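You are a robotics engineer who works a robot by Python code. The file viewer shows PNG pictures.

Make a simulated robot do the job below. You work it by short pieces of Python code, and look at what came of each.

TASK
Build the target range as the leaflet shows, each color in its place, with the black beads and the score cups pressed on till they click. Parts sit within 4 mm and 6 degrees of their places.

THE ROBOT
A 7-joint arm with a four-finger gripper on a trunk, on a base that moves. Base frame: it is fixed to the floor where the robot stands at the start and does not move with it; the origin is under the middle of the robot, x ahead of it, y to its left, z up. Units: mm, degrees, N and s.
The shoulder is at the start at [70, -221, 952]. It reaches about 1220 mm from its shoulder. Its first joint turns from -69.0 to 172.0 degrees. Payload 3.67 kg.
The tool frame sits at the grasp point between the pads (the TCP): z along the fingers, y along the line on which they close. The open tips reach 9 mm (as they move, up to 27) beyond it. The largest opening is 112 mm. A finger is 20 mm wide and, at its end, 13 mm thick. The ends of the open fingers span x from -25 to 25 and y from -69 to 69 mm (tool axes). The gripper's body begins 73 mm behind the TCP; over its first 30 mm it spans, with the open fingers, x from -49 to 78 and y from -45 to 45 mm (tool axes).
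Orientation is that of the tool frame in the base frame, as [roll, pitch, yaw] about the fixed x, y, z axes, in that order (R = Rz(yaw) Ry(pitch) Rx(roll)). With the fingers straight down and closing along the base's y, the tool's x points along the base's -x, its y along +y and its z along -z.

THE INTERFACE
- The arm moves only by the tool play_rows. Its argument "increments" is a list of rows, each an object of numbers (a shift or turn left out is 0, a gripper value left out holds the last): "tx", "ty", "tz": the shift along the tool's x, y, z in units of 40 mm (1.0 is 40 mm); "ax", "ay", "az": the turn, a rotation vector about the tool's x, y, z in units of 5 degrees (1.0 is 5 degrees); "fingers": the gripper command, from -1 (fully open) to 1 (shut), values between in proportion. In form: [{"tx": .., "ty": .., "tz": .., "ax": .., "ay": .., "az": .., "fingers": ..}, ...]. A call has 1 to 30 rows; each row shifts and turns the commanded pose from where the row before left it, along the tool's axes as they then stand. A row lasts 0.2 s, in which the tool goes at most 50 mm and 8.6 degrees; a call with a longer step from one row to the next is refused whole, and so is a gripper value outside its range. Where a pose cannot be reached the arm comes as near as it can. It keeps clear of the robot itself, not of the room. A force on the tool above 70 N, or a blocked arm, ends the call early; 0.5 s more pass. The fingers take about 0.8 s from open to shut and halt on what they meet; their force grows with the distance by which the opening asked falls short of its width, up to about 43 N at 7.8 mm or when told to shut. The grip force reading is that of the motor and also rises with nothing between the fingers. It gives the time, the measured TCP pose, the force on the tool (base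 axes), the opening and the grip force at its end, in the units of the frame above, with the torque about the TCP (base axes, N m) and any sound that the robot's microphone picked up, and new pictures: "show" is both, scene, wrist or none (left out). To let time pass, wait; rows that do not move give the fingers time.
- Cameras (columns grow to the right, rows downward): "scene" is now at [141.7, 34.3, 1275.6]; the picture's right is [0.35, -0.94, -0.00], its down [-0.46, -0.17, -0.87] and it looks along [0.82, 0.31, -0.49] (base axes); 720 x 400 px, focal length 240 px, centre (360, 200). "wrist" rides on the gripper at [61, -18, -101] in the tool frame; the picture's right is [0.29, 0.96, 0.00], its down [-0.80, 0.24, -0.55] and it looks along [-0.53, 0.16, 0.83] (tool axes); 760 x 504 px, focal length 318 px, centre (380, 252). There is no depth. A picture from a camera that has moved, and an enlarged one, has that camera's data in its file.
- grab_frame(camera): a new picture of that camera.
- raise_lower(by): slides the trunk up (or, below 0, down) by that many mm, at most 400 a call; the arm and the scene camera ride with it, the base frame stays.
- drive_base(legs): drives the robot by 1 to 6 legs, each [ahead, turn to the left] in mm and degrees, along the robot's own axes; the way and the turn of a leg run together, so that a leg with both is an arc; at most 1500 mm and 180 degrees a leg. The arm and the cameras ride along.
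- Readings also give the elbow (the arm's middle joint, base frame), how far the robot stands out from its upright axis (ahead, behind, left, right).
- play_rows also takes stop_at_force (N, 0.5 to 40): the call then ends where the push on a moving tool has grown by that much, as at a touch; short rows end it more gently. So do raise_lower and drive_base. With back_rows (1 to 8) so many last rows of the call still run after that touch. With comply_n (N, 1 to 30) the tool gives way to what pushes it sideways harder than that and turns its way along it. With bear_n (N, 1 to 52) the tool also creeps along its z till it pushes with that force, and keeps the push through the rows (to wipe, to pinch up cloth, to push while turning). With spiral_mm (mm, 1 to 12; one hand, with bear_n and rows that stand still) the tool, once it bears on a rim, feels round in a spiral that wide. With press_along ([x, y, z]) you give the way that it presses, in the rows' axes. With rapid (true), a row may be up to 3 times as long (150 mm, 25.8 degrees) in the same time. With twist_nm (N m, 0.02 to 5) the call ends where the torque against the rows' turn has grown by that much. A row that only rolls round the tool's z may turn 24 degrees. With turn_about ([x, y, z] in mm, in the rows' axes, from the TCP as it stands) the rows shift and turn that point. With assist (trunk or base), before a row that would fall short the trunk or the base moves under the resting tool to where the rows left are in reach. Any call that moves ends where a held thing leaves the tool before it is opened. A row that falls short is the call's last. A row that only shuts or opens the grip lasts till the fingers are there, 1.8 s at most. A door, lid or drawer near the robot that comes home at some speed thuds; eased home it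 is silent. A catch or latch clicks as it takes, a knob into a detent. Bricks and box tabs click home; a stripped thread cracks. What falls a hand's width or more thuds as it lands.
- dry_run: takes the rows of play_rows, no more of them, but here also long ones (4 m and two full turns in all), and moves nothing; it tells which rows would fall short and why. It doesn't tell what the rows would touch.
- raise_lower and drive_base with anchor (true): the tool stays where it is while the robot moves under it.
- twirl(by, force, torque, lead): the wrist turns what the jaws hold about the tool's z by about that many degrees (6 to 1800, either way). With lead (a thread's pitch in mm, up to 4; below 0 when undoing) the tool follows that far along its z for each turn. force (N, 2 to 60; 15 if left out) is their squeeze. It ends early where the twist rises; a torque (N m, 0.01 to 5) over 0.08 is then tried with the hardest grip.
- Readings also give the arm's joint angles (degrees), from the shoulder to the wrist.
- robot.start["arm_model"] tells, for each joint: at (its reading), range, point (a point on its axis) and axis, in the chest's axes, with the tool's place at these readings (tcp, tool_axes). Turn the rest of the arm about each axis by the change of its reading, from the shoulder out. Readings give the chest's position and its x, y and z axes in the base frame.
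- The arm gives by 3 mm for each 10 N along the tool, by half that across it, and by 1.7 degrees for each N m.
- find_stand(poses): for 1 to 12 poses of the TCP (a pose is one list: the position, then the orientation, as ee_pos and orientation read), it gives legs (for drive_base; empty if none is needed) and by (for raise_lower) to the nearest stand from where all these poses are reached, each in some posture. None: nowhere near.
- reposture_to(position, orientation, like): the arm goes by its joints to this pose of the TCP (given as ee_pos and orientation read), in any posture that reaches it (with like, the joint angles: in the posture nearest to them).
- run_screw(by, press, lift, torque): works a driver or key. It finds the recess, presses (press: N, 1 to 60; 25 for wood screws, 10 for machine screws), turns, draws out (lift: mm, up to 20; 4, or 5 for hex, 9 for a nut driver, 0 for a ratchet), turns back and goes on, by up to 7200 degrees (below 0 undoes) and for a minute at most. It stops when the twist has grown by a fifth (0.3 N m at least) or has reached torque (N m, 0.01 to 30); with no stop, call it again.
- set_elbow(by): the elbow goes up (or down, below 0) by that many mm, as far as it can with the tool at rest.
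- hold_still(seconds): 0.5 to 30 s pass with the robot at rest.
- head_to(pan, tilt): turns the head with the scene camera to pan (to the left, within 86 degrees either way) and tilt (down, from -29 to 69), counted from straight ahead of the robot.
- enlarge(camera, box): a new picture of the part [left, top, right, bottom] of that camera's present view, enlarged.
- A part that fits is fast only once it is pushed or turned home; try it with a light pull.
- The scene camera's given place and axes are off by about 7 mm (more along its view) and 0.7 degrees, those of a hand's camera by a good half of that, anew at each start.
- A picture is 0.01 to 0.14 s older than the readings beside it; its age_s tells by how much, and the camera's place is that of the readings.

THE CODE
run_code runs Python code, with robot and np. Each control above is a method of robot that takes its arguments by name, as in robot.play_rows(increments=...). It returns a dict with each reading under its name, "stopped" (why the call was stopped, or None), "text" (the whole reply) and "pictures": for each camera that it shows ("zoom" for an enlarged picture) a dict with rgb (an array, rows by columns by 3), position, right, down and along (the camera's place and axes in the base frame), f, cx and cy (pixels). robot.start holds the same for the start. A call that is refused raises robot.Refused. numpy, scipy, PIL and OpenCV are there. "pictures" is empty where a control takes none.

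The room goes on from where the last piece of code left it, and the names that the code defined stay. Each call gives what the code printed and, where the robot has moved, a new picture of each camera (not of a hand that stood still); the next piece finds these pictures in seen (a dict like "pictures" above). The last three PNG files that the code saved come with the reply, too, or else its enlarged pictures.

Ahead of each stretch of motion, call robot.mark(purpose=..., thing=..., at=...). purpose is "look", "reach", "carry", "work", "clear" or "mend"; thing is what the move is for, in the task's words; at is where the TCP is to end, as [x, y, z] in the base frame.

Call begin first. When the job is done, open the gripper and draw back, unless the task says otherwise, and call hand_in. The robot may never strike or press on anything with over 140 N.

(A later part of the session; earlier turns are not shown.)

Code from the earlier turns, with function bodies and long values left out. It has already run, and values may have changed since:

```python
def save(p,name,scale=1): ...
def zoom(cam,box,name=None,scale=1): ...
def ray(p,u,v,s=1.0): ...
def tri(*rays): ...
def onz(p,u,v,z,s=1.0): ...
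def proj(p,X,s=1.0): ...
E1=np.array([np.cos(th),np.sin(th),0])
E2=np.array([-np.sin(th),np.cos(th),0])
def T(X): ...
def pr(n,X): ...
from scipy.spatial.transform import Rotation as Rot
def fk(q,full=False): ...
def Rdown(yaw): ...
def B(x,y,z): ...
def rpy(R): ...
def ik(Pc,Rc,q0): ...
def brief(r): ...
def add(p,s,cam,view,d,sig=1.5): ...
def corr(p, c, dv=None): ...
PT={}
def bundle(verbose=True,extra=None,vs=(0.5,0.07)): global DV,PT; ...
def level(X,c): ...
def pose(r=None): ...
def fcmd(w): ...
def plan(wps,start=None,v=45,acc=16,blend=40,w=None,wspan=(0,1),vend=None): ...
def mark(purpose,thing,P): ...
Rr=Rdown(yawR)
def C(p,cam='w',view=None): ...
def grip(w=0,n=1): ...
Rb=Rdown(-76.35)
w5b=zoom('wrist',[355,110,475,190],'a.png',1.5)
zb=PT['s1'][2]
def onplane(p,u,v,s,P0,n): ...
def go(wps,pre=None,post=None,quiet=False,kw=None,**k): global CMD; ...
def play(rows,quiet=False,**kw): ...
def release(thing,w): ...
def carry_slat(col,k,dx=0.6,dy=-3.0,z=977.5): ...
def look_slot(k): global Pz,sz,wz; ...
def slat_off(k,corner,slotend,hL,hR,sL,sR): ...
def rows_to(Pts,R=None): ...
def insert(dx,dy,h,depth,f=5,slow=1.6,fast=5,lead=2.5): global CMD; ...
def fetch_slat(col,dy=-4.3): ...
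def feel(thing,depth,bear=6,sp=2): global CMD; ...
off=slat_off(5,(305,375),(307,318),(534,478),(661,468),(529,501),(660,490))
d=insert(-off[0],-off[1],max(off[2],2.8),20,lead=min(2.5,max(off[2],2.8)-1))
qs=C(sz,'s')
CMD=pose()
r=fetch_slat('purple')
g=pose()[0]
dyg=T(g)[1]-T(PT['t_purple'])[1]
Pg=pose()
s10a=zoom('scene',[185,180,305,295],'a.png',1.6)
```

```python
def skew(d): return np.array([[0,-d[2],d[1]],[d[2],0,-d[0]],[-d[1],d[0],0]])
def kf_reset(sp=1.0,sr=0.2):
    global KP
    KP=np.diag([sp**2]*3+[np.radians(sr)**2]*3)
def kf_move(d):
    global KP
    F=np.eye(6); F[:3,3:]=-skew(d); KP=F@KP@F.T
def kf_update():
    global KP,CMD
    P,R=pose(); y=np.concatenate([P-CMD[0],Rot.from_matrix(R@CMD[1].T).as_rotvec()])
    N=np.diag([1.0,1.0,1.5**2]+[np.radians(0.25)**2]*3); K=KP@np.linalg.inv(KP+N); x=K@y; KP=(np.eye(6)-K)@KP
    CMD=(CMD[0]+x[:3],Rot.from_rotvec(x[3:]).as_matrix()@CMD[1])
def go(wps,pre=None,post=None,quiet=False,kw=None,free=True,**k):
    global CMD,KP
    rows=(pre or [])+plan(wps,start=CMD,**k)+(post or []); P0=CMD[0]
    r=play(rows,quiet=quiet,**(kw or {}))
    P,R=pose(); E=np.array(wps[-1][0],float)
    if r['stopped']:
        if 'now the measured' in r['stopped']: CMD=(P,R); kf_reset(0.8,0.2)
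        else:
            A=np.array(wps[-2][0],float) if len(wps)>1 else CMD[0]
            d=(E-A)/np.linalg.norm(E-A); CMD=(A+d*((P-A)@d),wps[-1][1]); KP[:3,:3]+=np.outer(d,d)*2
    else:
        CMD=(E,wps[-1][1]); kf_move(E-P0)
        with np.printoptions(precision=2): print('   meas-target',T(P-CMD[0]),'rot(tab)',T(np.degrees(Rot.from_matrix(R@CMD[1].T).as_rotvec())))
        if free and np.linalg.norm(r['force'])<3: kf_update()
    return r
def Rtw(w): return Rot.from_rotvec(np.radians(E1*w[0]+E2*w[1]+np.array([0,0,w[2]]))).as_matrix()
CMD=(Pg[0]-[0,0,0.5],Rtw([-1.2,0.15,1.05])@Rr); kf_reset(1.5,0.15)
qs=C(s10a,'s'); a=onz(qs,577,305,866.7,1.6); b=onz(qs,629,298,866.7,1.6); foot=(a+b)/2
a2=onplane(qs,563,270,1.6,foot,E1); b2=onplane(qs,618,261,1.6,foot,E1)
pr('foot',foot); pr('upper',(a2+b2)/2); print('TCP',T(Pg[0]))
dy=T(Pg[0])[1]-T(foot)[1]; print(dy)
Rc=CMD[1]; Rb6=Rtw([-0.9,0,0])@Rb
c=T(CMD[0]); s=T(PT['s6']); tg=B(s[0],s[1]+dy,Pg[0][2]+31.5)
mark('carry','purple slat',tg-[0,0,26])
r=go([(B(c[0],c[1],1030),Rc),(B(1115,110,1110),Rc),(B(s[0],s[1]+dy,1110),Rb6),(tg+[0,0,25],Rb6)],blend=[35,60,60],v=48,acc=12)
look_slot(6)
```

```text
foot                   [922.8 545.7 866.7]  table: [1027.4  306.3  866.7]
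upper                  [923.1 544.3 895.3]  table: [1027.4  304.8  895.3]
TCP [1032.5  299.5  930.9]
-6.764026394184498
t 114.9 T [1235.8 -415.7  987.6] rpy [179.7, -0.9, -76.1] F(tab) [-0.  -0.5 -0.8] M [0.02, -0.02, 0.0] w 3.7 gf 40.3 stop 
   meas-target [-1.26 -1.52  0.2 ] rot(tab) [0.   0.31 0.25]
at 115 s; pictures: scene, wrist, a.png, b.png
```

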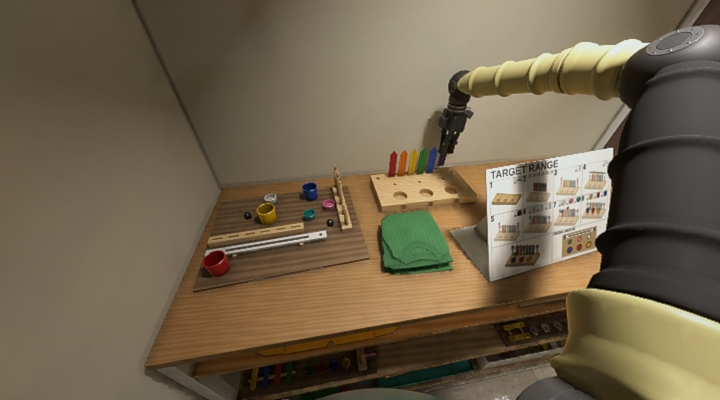

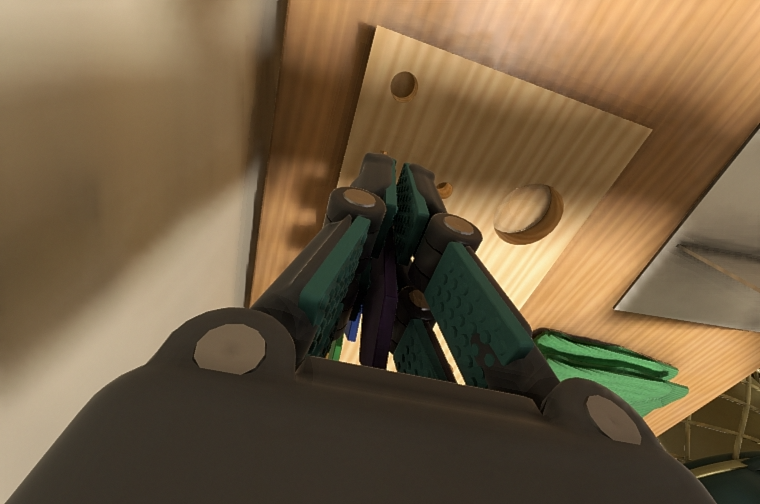

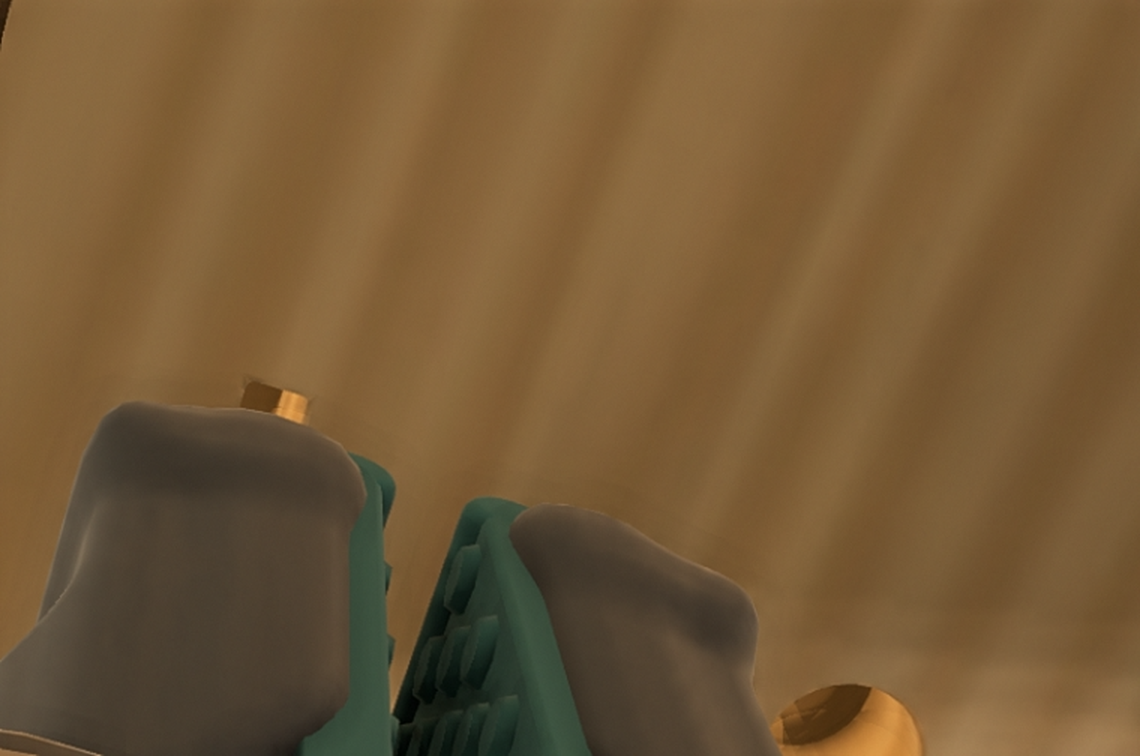

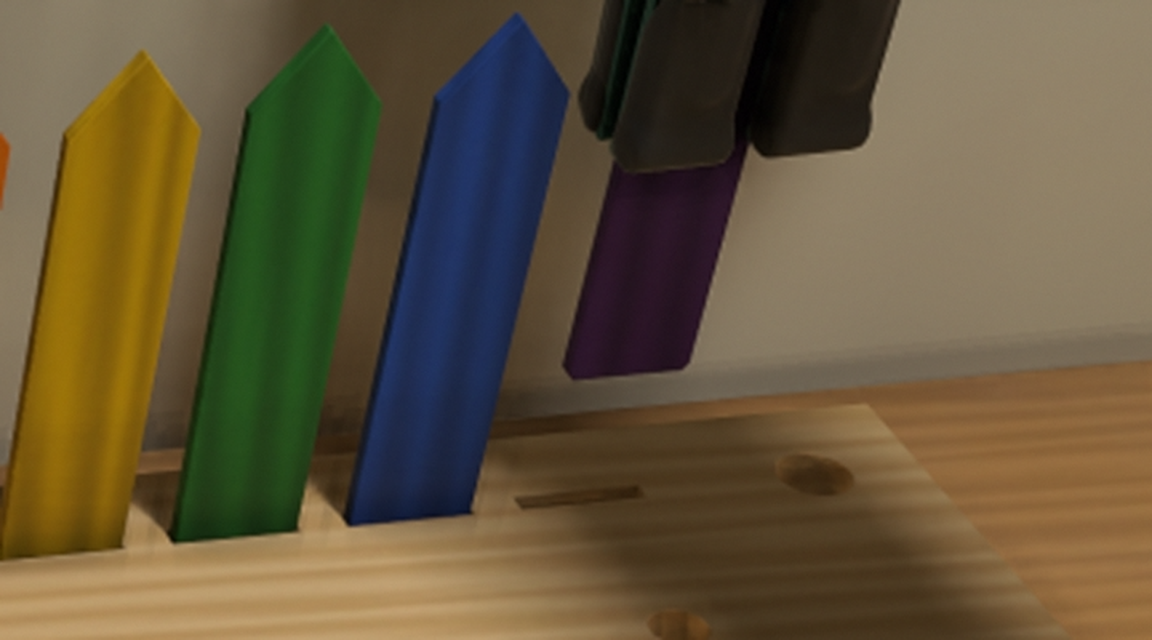

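```python
q=C(wz); P,R=Pz
ys=[]
for uv,zt in [((305,375),94.2),((303,336.5),100.5),((306,321),97.4),((296.5,331),99),((311,367),93.9)]:
    X=onplane(q,*uv,1.5,P+R[:,2]*zt,R[:,2]); ys.append((R.T@(X-P))[1]); print(R.T@(X-P))
yt=np.mean(ys)
E=onz(q,279.5,387,zb,1.5); pr('slot end',E)
Cn=P+R@np.array([6,yt,81.]); pr('corner',Cn); dx=T(Cn-E)[0]
qs=C(sz,'s'); a=onz(qs,516,503,zb,1.6); b=onz(qs,641,491,zb,1.6); m=(a+b)/2; pr('slot mid (head)',m)
pl=m+E1*(dx-1.7)
for n,uv in dict(L=(564,367),R=(692,359),Lu=(611,175),Ru=(741,175)).items(): pr(n,onplane(qs,*uv,1.6,pl,E1))
print('dx',dx)
w11=zoom('wrist',[340,10,560,150],'a.png',1.5); W11=seen['wrist']
```

```text
[10.4 -1.5 94.2]
[ 11.1  -1.8 100.5]
[12.9 -2.2 97.4]
[11.7 -2.4 99. ]
[11.1 -1.3 93.9]
slot end               [1301.4 -109.6  873.3]  table: [1236.2 -421.1  873.3]
corner                 [1302.8 -111.1  906.7]  table: [1237.2 -423.   906.7]
slot mid (head)        [1298.6  -95.8  873.3]  table: [1236.9 -407.1  873.3]
L                      [1295.1  -84.6  908.4]  table: [1236.2 -395.4  908.4]
R                      [1302.3 -113.4  907.1]  table: [1236.2 -425.1  907.1]
Lu                     [1295.1  -84.5  954.9]  table: [1236.2 -395.3  954.9]
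Ru                     [1302.3 -113.3  952. ]  table: [1236.2 -425.   952. ]
dx 1.0217529247464023
at 115 s; pictures: a.png
```

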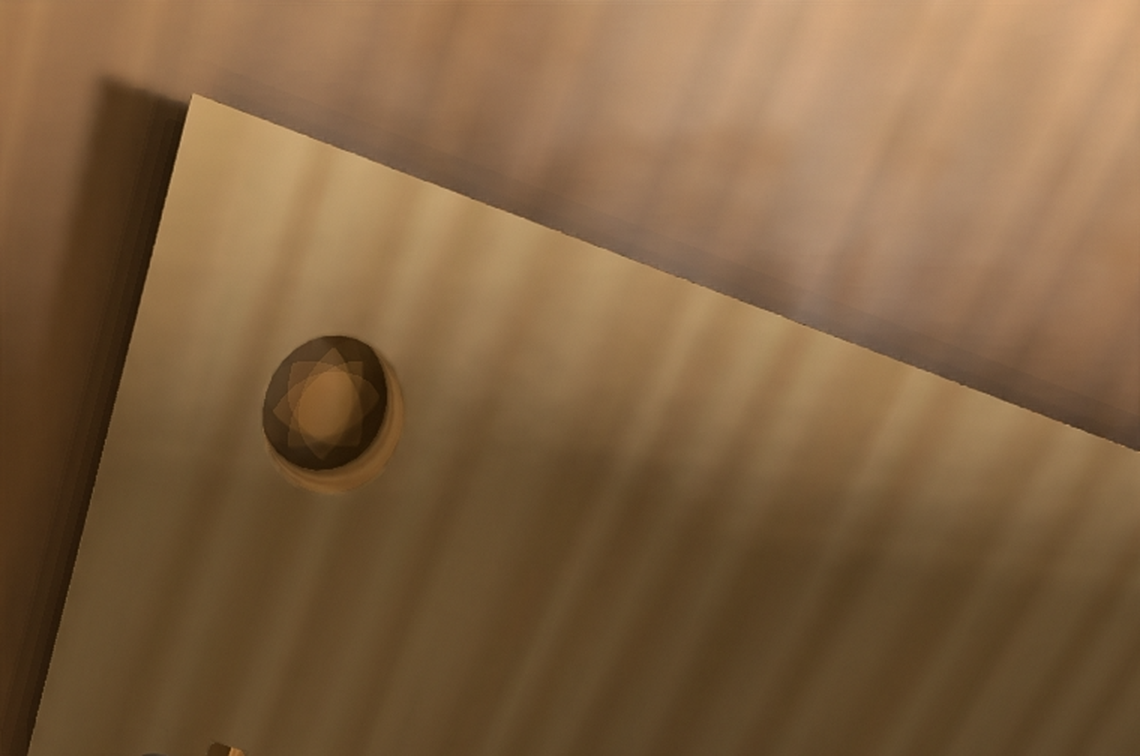

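```python
P0m=pose()[0]
r=go([(CMD[0]+B(-1.0,3.1,-27.5),CMD[1])],v=12,acc=5)
print('moved',T(pose()[0]-P0m))
look_slot(6)
```

```text
t 116.4 T [1236.  -412.8  961.3] rpy [179.7, -0.9, -76.1] F(tab) [-0.2  0.5 -1.3] M [0.04, -0.01, 0.0] w 3.7 gf 39.7 stop 
   meas-target [ 0.81 -0.58  1.37] rot(tab) [0.01 0.23 0.27]
moved [  0.1   3.  -26.3]
at 116 s; pictures: scene, wrist, a.png, b.png
```

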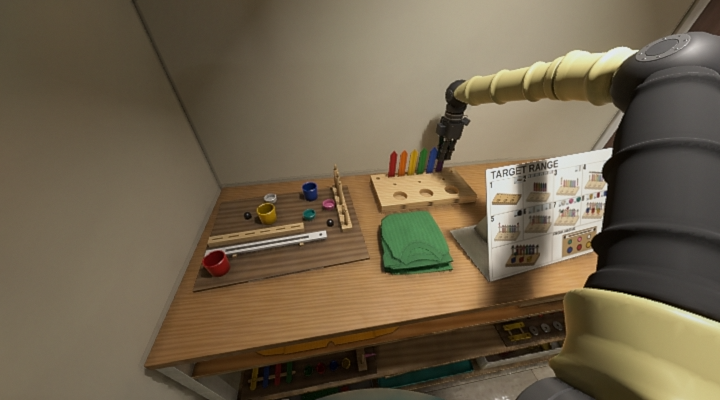

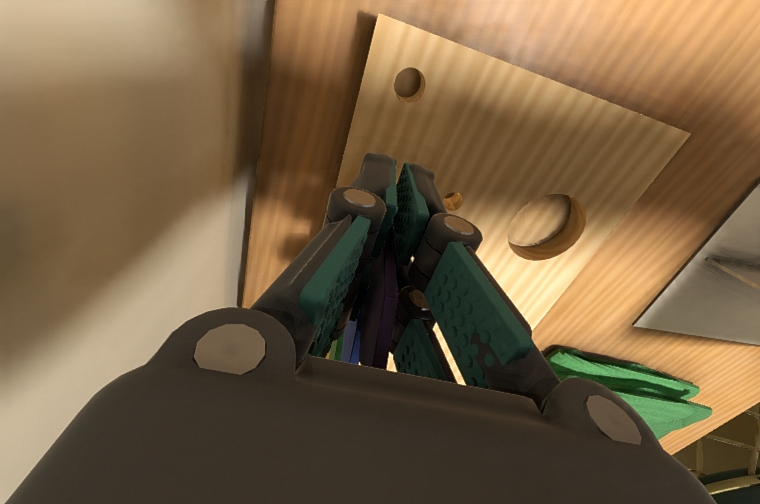

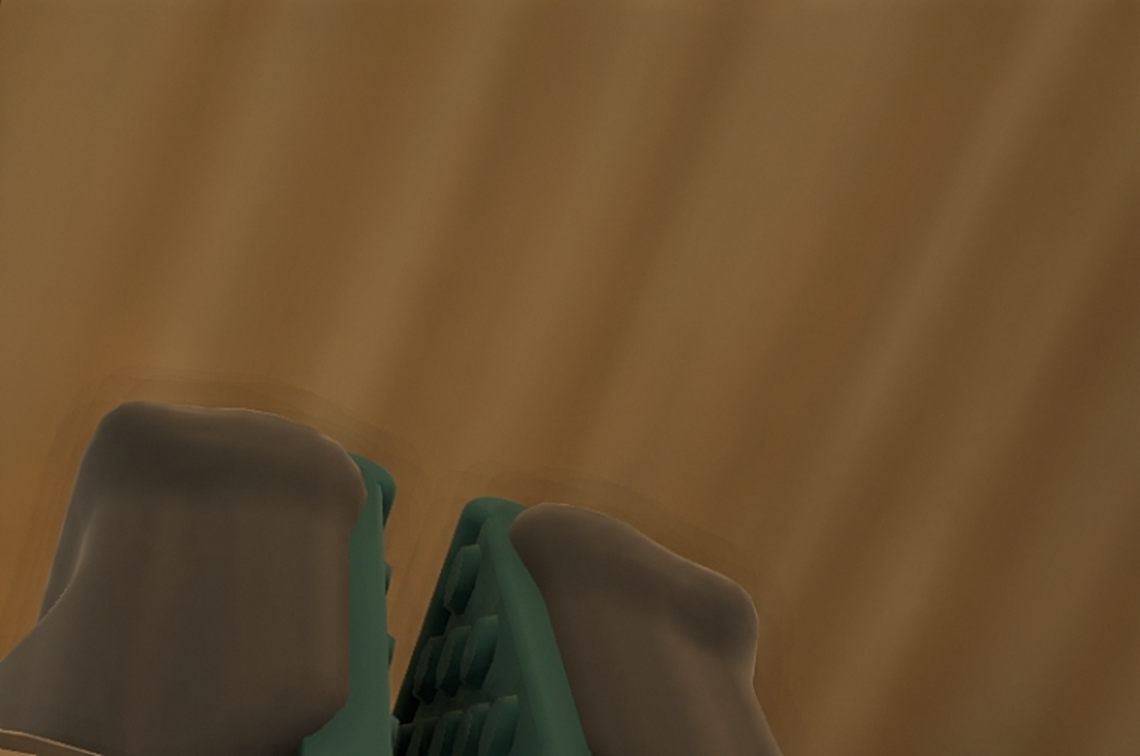

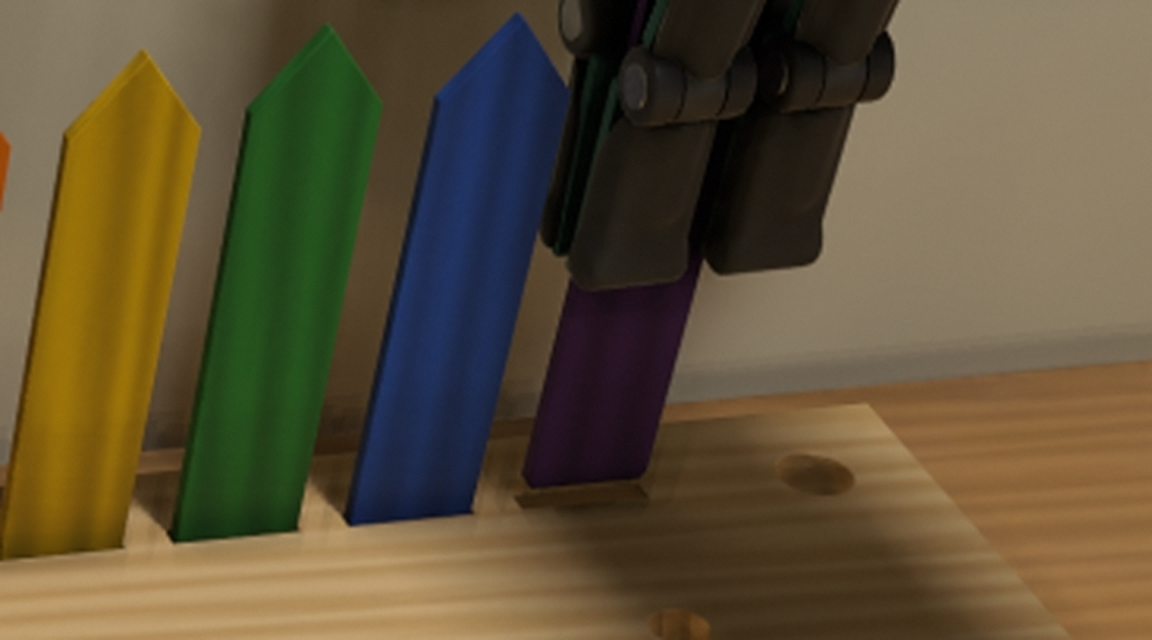

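```python
w12=zoom('wrist',[340,0,560,140],'a.png',1.5); W12=seen['wrist']
pr('postR w11',onz(C(w11),334,414,zb,1.5)); pr('BR w11',onz(C(w11),192,93,zb,1.5))
q=C(wz); P,R=Pz
ys=[]
for uv,zt in [((305,375),94.2),((303,336.5),100.5),((306,321),97.4),((296.5,331),99),((311,367),93.9)]:
    X=onplane(q,*uv,1.5,P+R[:,2]*zt,R[:,2]); ys.append((R.T@(X-P))[1])
print(ys); Cn=P+R@np.array([6,np.mean(ys),81.]); pr('corner',Cn)
qs=C(sz,'s'); a=onz(qs,516,503,zb,1.6); b=onz(qs,645,491,zb,1.6); m=(a+b)/2; pr('slot mid (head)',m)
for n,uv in dict(L=(522,477),R=(648,469)).items(): pr(n,onplane(qs,*uv,1.6,m-E1*1.7,E1))
```

```text
postR w11              [1310.8 -149.1  873.3]  table: [1235.8 -461.8  873.3]
BR w11                 [1341.  -167.2  873.3]  table: [1260.7 -486.6  873.3]
[np.float64(1.0610122379024618), np.float64(0.7952171014372039), np.float64(0.39354760508686815), np.float64(0.13845029340272663), np.float64(1.2487940880469426)]
corner                 [1299.7 -108.8  880.4]  table: [1234.8 -420.   880.4]
slot mid (head)        [1298.6  -96.2  873.3]  table: [1236.7 -407.5  873.3]
L                      [1293.   -80.8  881.5]  table: [1235.  -391.2  881.5]
R                      [1300.2 -109.6  880.2]  table: [1235.  -420.9  880.2]
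at 116 s; pictures: a.png
```

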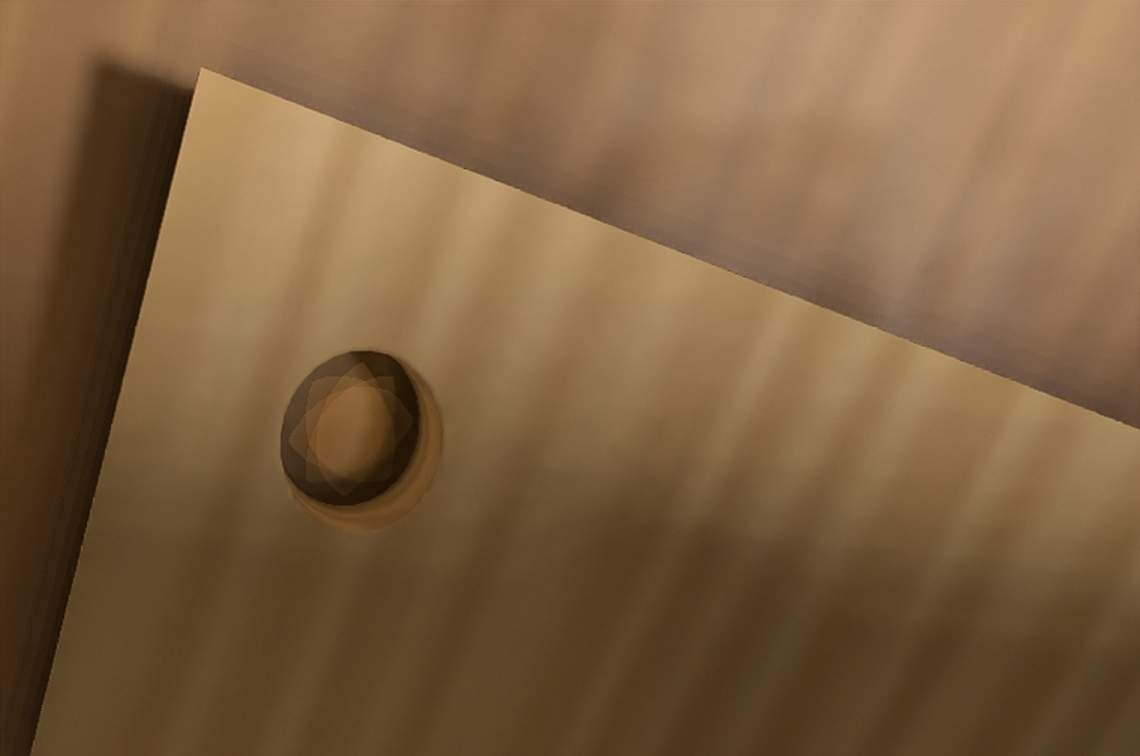

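```python
pR=onz(C(w12),362,441,zb,1.5); pr('postR w12',pR); pr('BR w12',onz(C(w12),201,67,zb,1.5))
slotE=pR+B(1236.2-1235.8,-421.1+461.8,0); pr('slot end',slotE)
dx=T(Cn-slotE)[0]; dy=(-391.2-420.9)/2+407.5; print(dx,dy)
assert abs(dx)<2.5
d=insert(-dx,-dy*0.8,5.5,20,f=8)
look_slot(6)
```

```text
postR w12              [1308.4 -149.5  873.3]  table: [1233.4 -461.6  873.3]
BR w12                 [1338.4 -167.6  873.3]  table: [1258.1 -486.4  873.3]
slot end               [1299.  -109.9  873.3]  table: [1233.8 -420.9  873.3]
0.9769812363240764 1.4500000000000455
t 118.3 T [1233.8 -414.   955.9] rpy [179.7, -0.8, -76.1] F(tab) [-0.3  0.2  1.6] M [0.0, 0.0, -0.02] w 3.7 gf 40.0 stop stopped in row 7: the force on the tool changed by as much as was asked; the commanded pose now lies on the row's line, as far along as the tool got
sunk 5.4 depth -0.1
at 118 s; pictures: scene, wrist, a.png, b.png
```

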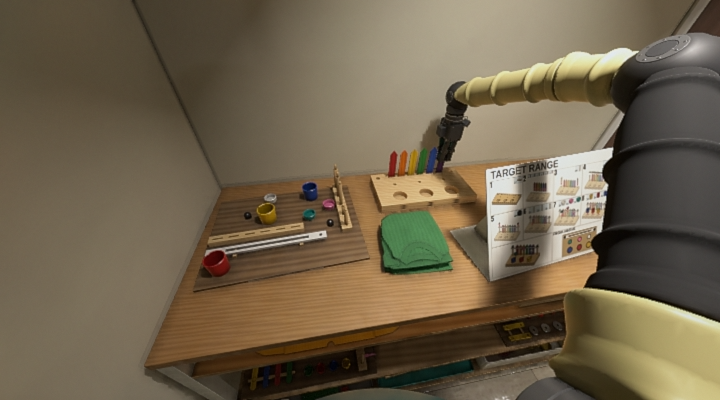

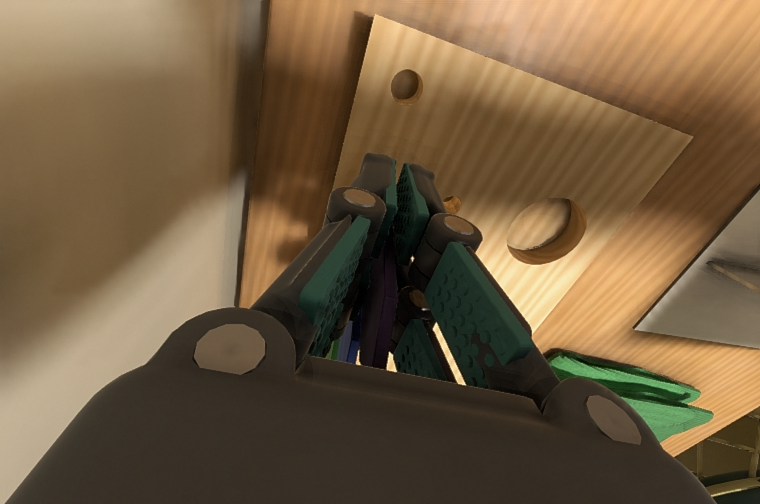

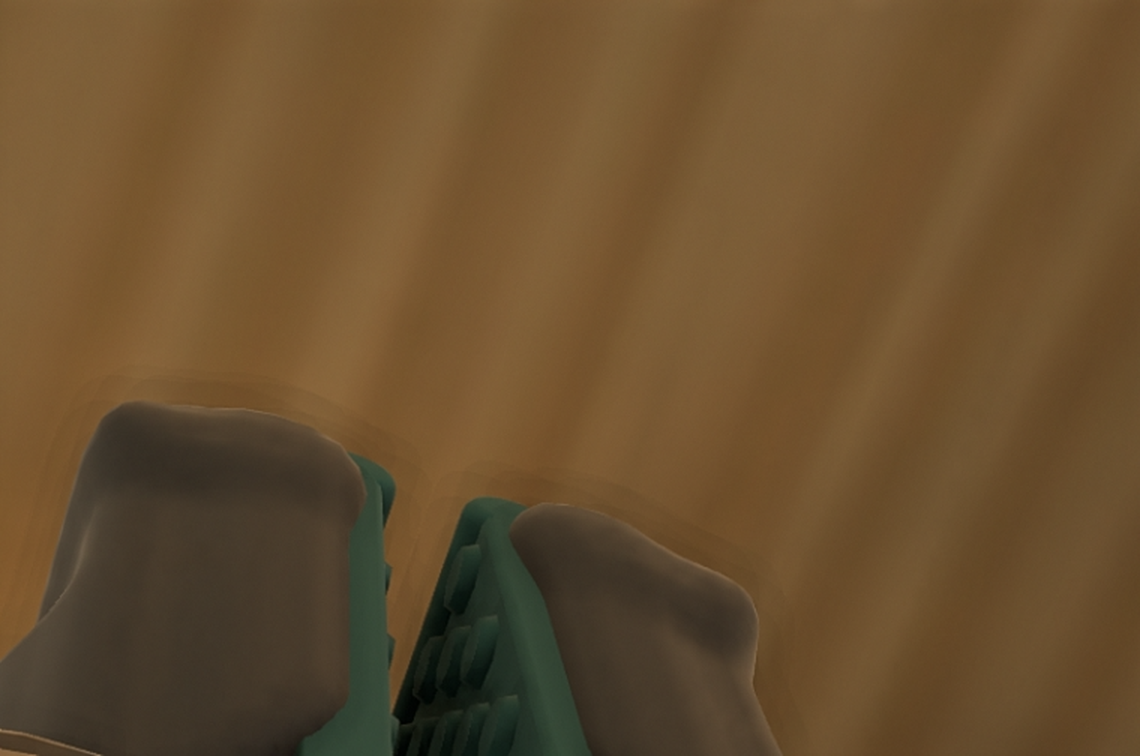

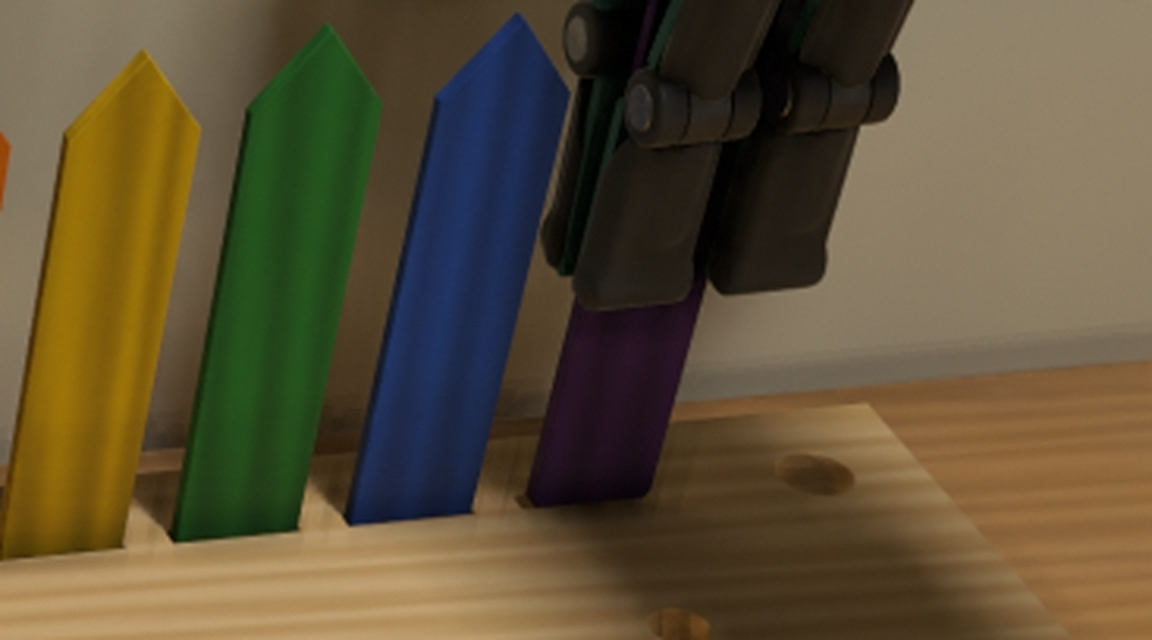

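```python
w13=zoom('wrist',[340,0,560,140],'a.png',1.5)
q=C(wz); P,R=Pz
ys=[]
for uv,zt in [((305,375),94.2),((303,336.5),100.5),((306,321),97.4),((296.5,331),99),((311,367),93.9)]:
    X=onplane(q,*uv,1.5,P+R[:,2]*zt,R[:,2]); ys.append((R.T@(X-P))[1])
print(ys); Cn=P+R@np.array([6,np.mean(ys),81.]); pr('corner',Cn)
qs=C(sz,'s'); a=onz(qs,516,503,zb,1.6); b=onz(qs,645,491,zb,1.6); m=(a+b)/2; pr('slot mid (head)',m)
for n,uv in dict(L=(535,507),R=(645,497)).items(): pr(n,onz(qs,*uv,zb,1.6))
```

```text
[np.float64(-0.037236706352401415), np.float64(-0.30256750897484874), np.float64(-0.7081211372430521), np.float64(-0.9643126677177605), np.float64(0.15173709595406165)]
corner                 [1299.  -110.1  875. ]  table: [1233.7 -421.1  875. ]
slot mid (head)        [1298.7  -96.1  873.3]  table: [1236.9 -407.5  873.3]
L                      [1294.   -85.4  873.3]  table: [1234.9 -395.9  873.3]
R                      [1299.6 -110.3  873.3]  table: [1234.4 -421.4  873.3]
at 118 s; pictures: a.png
```

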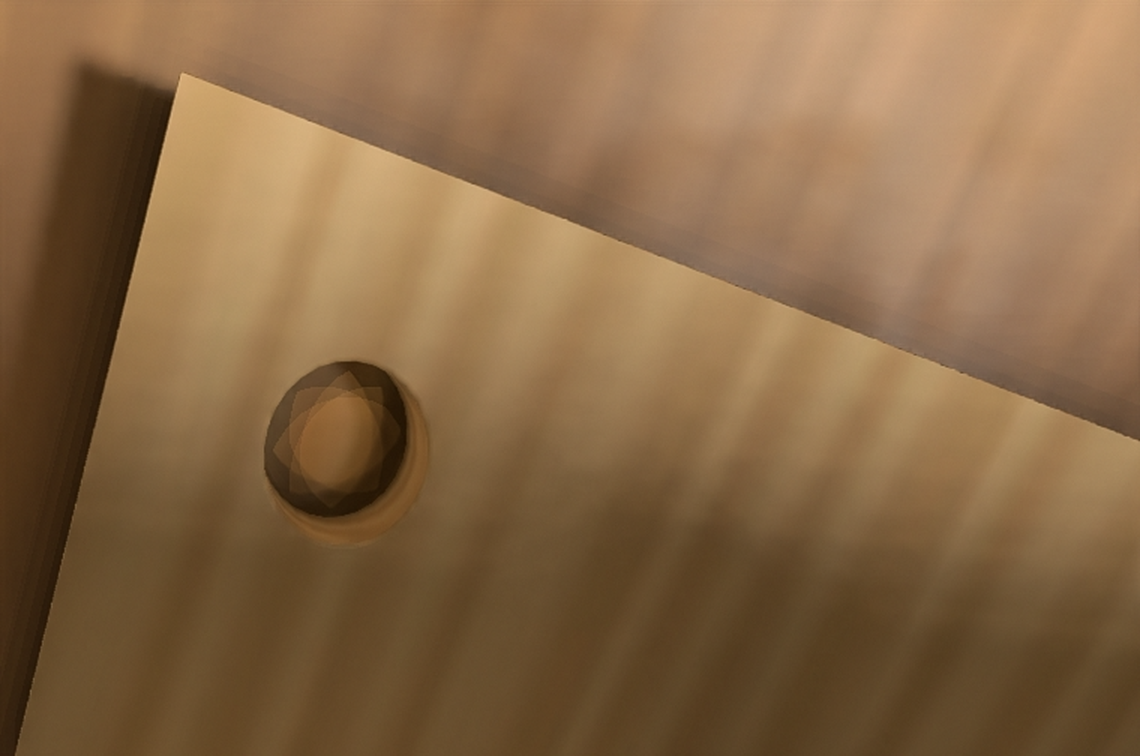

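```python
pR=onz(C(w13),347,454,zb,1.5); slotE=pR+B(0.4,40.7,0); print('wrist dx',T(Cn-slotE)[0])
def slide(dx,dy,n=4,still=2,bear=3):
    global CMD
    z0=pose()[0][2]; D=(E1*dx+E2*dy)
    t=CMD[1].T@D/n/40
    r=play([dict(tx=float(t[0]),ty=float(t[1]),tz=float(t[2]))]*n+[dict()]*still,bear_n=bear)
    P=CMD[0]+D; P[2]=pose()[0][2]; CMD=(P,CMD[1]); KP[2,2]+=2; print('sank',z0-P[2]); return z0-P[2]
def sink(dz,f=6,v=5):
    z0=pose()[0][2]
    r=go([(CMD[0]-[0,0,dz],CMD[1])],v=v,acc=3,kw=dict(stop_at_force=f),free=False); print('sank',z0-pose()[0][2]); return z0-pose()[0][2]
mark('work','purple slat',pose()[0]-[0,0,20])
s_=slide(1.6,1.0)
if s_>1.5: sink(26-s_)
look_slot(6)
```

```text
wrist dx -0.6969553015299315
t 119.9 T [1236.4 -413.6  952.4] rpy [179.6, -0.9, -76.2] F(tab) [-0.4 -0.1 -0.7] M [-0.05, 0.06, -0.01] w 3.7 gf 40.7 stop 
   mean force : [0.29, -0.18, -0.4]
sank 3.5
t 121.8 T [1236.2 -413.2  935.3] rpy [179.7, -0.8, -76.0] F(tab) [-1.3  0.2  2.4] M [0.0, 0.04, 0.03] w 3.7 gf 40.1 stop stopped in row 6: the force on the tool changed by as much as was asked; the commanded pose now lies on the row's line, as far along as the tool got
sank 17.100000000000023
at 122 s; pictures: scene, wrist, a.png, b.png
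```

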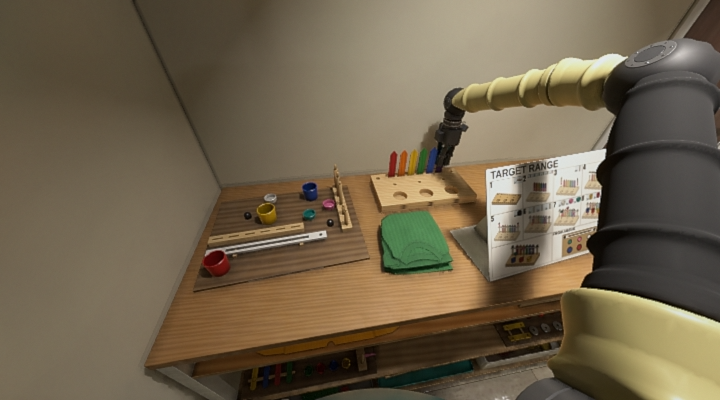

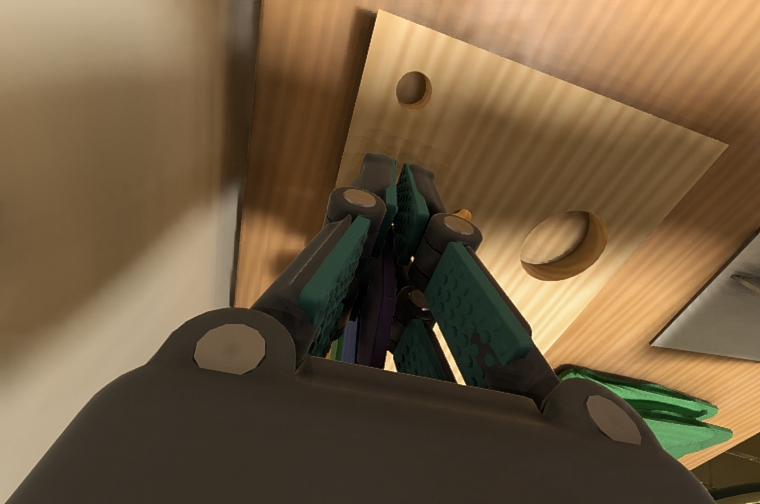

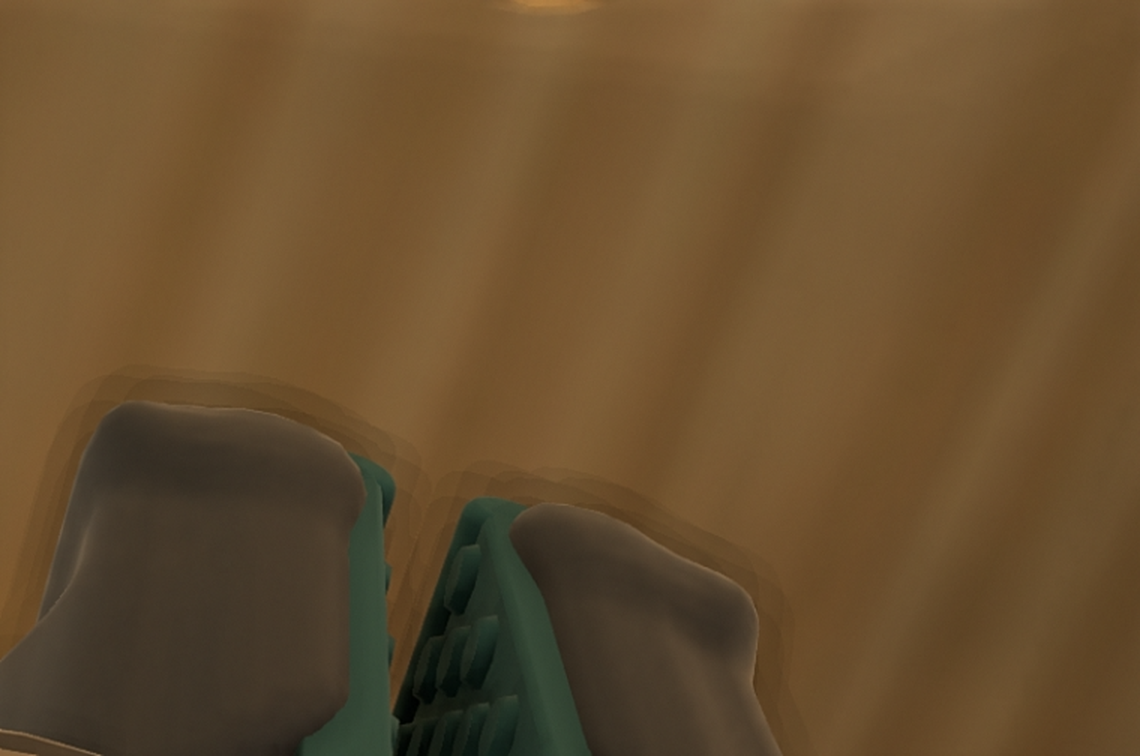

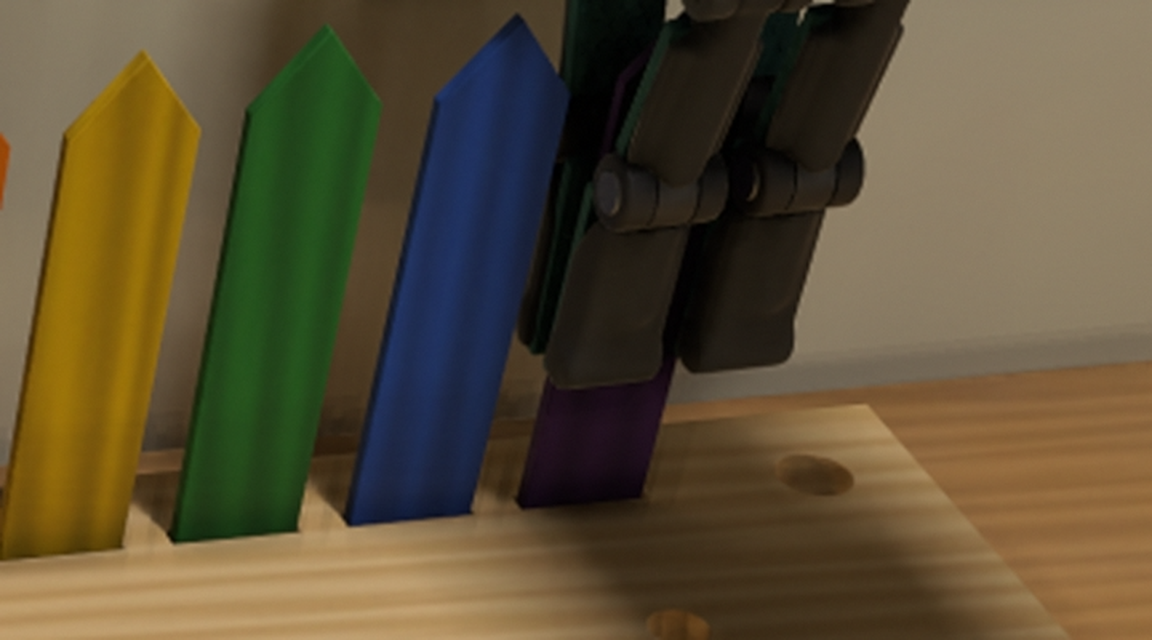

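```python
s14a=zoom('scene',[188,190,298,295],'a.png',1.6)
s14b=zoom('scene',[290,175,380,268],'b.png',1.6)
s14c=zoom('scene',[320,162,365,232],'c.png',1.6)
s14d=zoom('scene',[364,140,484,220])
```

```text
at 122 s; pictures: a.png, b.png, c.png
```

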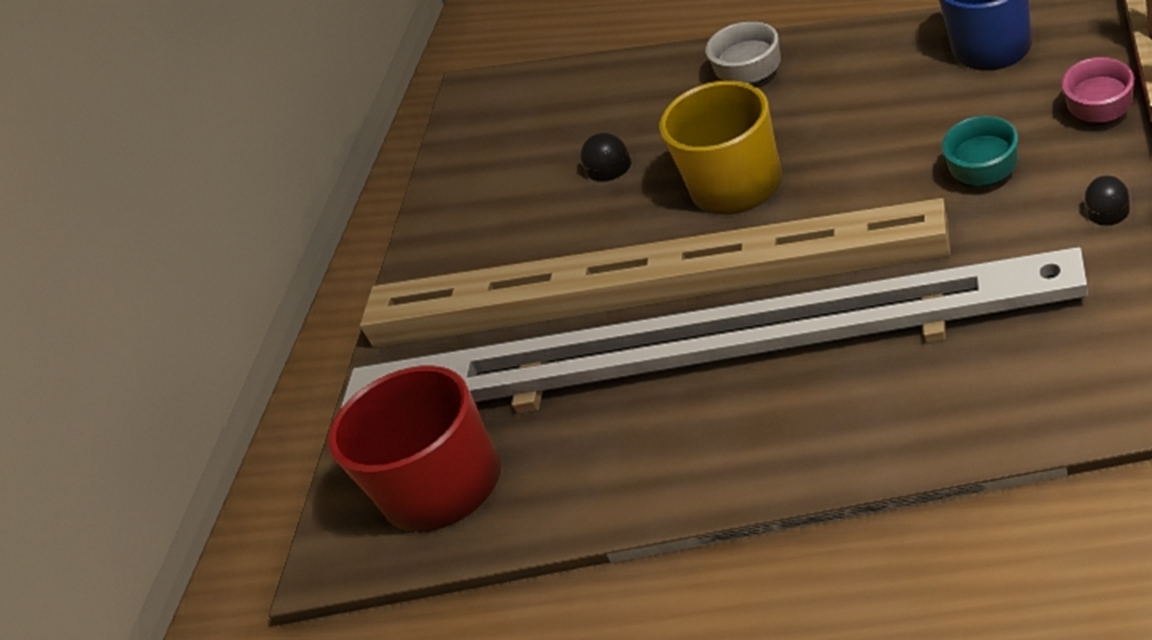

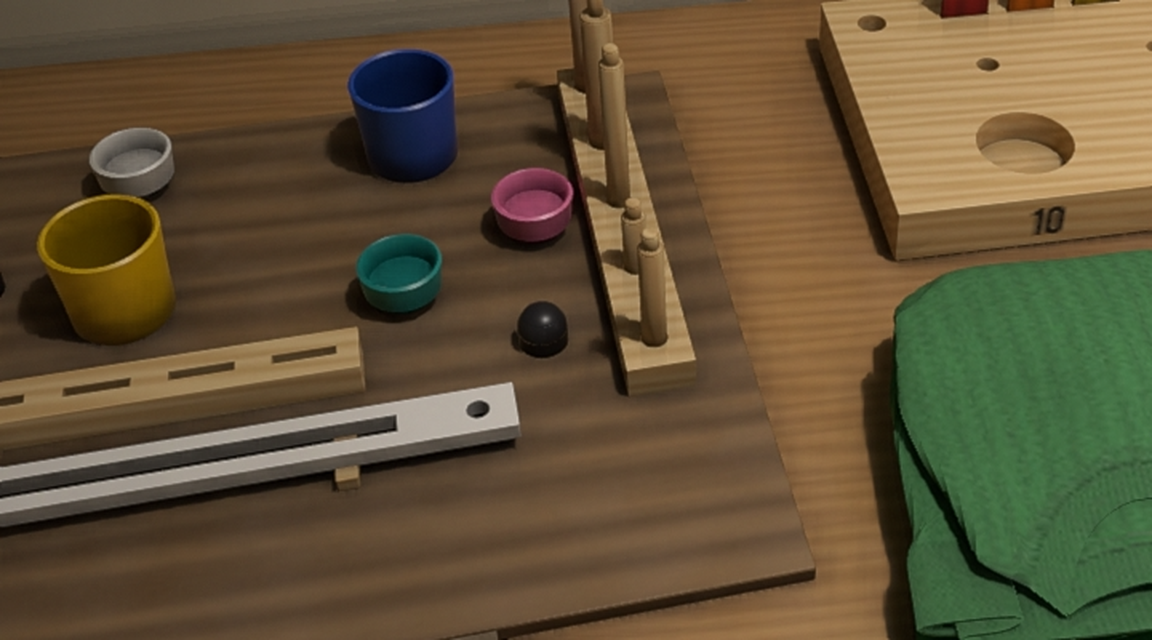

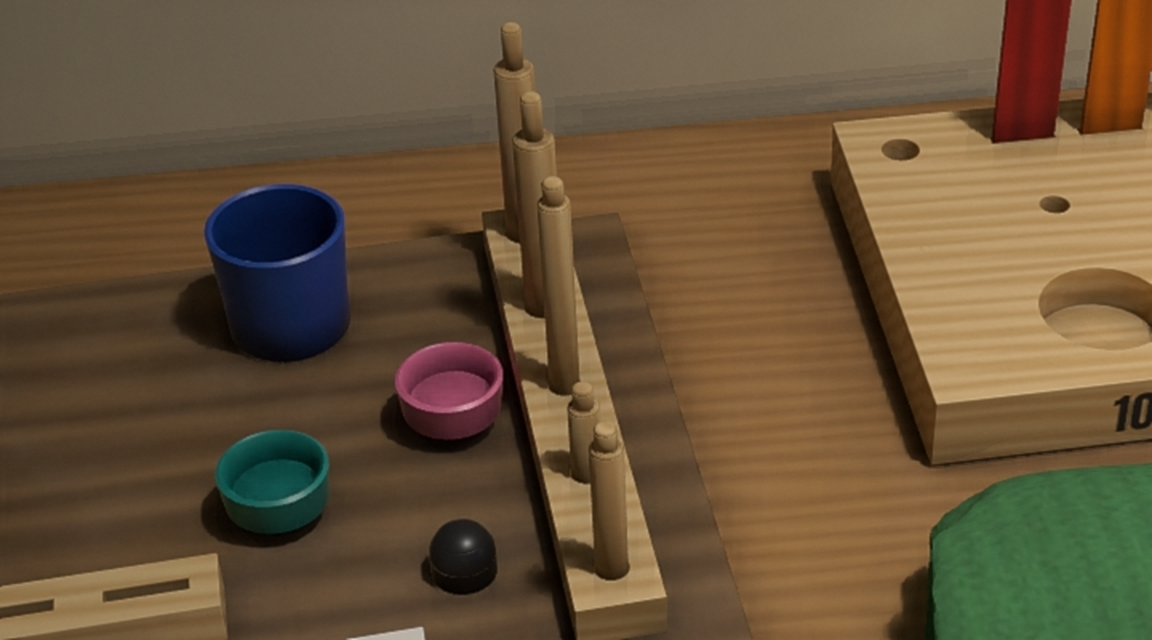

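```python
new={}
for p,d in [(s14a,{'boardFL':(270,618),'redcup':(399,418),'railBL':(352,369),'railhR':(1050,271),'railBR':(1081,248),'srackBR':(944,198),'white':(743,43),'yellowcup':(715,117),'teal':(980,141),'pink':(1098,81)}),
            (s14b,{'boardFR':(815,570),'boardBR':(659,72),'prackFR':(695,360),'prackFL':(626,370),'railFR':(520,424),'bluecup':(402,81)})]:
    q=C(p,'s')
    for n,uv in d.items():
        new[n]=onz(q,*uv,PT[n][2],1.6); print(f'{n:10s}',T(new[n]),'moved',T(new[n]-PT[n]))
q=C(s14b,'s')
for n,uv in {'postL':(871,23),'st1':(987,64),'FL':(899,215),'c1':(1025,143)}.items(): print(n,T(onz(q,*uv,zb,1.6)-PT[n]))
A=np.array([PT[n][:2] for n in new]); Bn=np.array([new[n][:2] for n in new]); a0=A.mean(0); b0=Bn.mean(0)
H=(A-a0).T@(Bn-b0); ang=np.arctan2(H[0,1]-H[1,0],H[0,0]+H[1,1]); R2=np.array([[np.cos(ang),-np.sin(ang)],[np.sin(ang),np.cos(ang)]])
print('turn',np.degrees(ang)); 
def moved(X): Y=np.array(X,float); Y[:2]=R2@(Y[:2]-a0)+b0; return Y
print({n:np.round(T(new[n]-moved(PT[n]))[:2],1).tolist() for n in new})
PN={n:moved(PT[n]) for n in ['boardFL','boardFR','boardBR','redcup','bluecup','yellowcup','teal','pink','white','railhL','railhR','railFL','railFR','railBL','railBR','prackFL','prackFR','p1top']}
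q=C(s14c,'s'); zr=866.7
# post feet (front edge of the foot), radius
for n,foot,top,sh,wl,wr in [('p1',(612,579),(605,429),(606,450),(594,560),(628,560)),('p2',(587,483),(583,388),(584,408),(569,415),(598,415)),('p3',(564,394),(552,183),(554,203),(539,215),(571,215)),('p4',(540,319),(530,97),(533,140),(514,150),(555,150)),('p5',(520,243),(511,28),(513,70),(495,80),(535,80))]:
    F=onz(q,*foot,zr,1.6); hd=F-q['position']; hd[2]=0; hd/=np.linalg.norm(hd)
    dia=np.linalg.norm(onplane(q,*wl,1.6,F+hd*7,hd)-onplane(q,*wr,1.6,F+hd*7,hd)); c=F+hd*dia/2
    print(n,T(c),'dia',round(dia,1),'top',T(onplane(q,*top,1.6,c,hd)),'shoulder',T(onplane(q,*sh,1.6,c,hd)))
pr('p1top',PN['p1top'])
q=C(w13); print('post hole dia',np.linalg.norm(onz(q,264,450,zb,1.5)-onz(q,430,450,zb,1.5)),np.linalg.norm(onz(q,350,360,zb,1.5)-onz(q,344,548,zb,1.5)))
q=C(w5b,'w','W5'); print('stalk hole dia',np.linalg.norm(onz(q,773,645,zb,1.5)-onz(q,942,632,zb,1.5)),np.linalg.norm(onz(q,865,559,zb,1.5)-onz(q,850,720,zb,1.5)))
```

```text
boardFL    [869.2 426.2 847.3] moved [-18.5  -4.4   0. ]
redcup     [921.4 369.1 901.6] moved [-15.6  -2.7   0. ]
railBL     [985.6 419.5 865.5] moved [-19.   -0.5   0. ]
railhR     [988.5  91.2 865.5] moved [-9.1 -1.5  0. ]
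railBR     [1001.4   74.6  865.5] moved [-9.  -1.4  0. ]
srackBR    [1049.3  143.6  866.6] moved [-9.8 -0.3  0. ]
white      [1193.6  258.9  873.4] moved [-10.7   4.1   0. ]
yellowcup  [1095.9  257.6  901.5] moved [-15.8   2.    0. ]
teal       [1083.2  123.   873.3] moved [-10.    1.2   0. ]
pink       [1121.9   55.1  873.4] moved [-6.9  1.7  0. ]
boardFR    [889.4 -42.4 847.2] moved [-5.4 -3.8  0. ]
boardBR    [1248.7  -27.5  847.3] moved [-6.2  5.6  0. ]
prackFR    [999.8  -9.1 866.7] moved [-6.5 -0.9  0. ]
prackFL    [999.6  23.  866.4] moved [-6.8 -1.   0. ]
railFR     [976.5  73.4 865.3] moved [-8.7 -1.4  0. ]
bluecup    [1192.2  115.2  901.6] moved [-11.5   3.7   0. ]
postL [ 0.2  0.6 -0. ]
st1 [ 0.4  0.4 -0. ]
FL [-0.2  0.1  0. ]
c1 [-0.3  0.7 -0. ]
turn 1.5253211857602245
{'boardFL': [-0.4, 0.0], 'redcup': [1.0, 0.3], 'railBL': [-1.1, 0.8], 'railhR': [0.1, -0.1], 'railBR': [-0.4, -0.4], 'srackBR': [0.7, -0.6], 'white': [2.8, -0.0], 'yellowcup': [-2.3, 0.3], 'teal': [-0.0, 0.0], 'pink': [1.2, -0.5], 'boardFR': [0.2, 0.2], 'boardBR': [-0.3, -0.0], 'prackFR': [-0.0, 0.1], 'prackFL': [0.5, 0.1], 'railFR': [-0.0, 0.3], 'bluecup': [-1.8, -0.5]}
p1 [1017.7    7.3  866.7] dia 12.0 top [1017.7    7.4  932.4] shoulder [1017.7    7.4  922.8]
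p2 [1066.8    9.7  866.7] dia 10.5 top [1066.7    9.3  908.5] shoulder [1066.7    9.3  899. ]
p3 [1118.    11.9  866.7] dia 11.6 top [1118.    11.6  962.5] shoulder [1117.9   11.3  953.5]
p4 [1166.8   15.7  866.7] dia 15.5 top [1166.7   13.8  967.6] shoulder [1166.7   13.7  948.1]
p5 [1218.3   18.2  866.7] dia 15.9 top [1218.1   15.5  966.4] shoulder [1218.1   15.9  946.9]
p1top                  [984.2 253.2 932.7]  table: [1016.2    7.6  932.7]
post hole dia 16.80739330283384 17.026916284088124
stalk hole dia 12.860369201821603 12.852181273869892
at 122 s; pictures: none, as the robot has not moved
```

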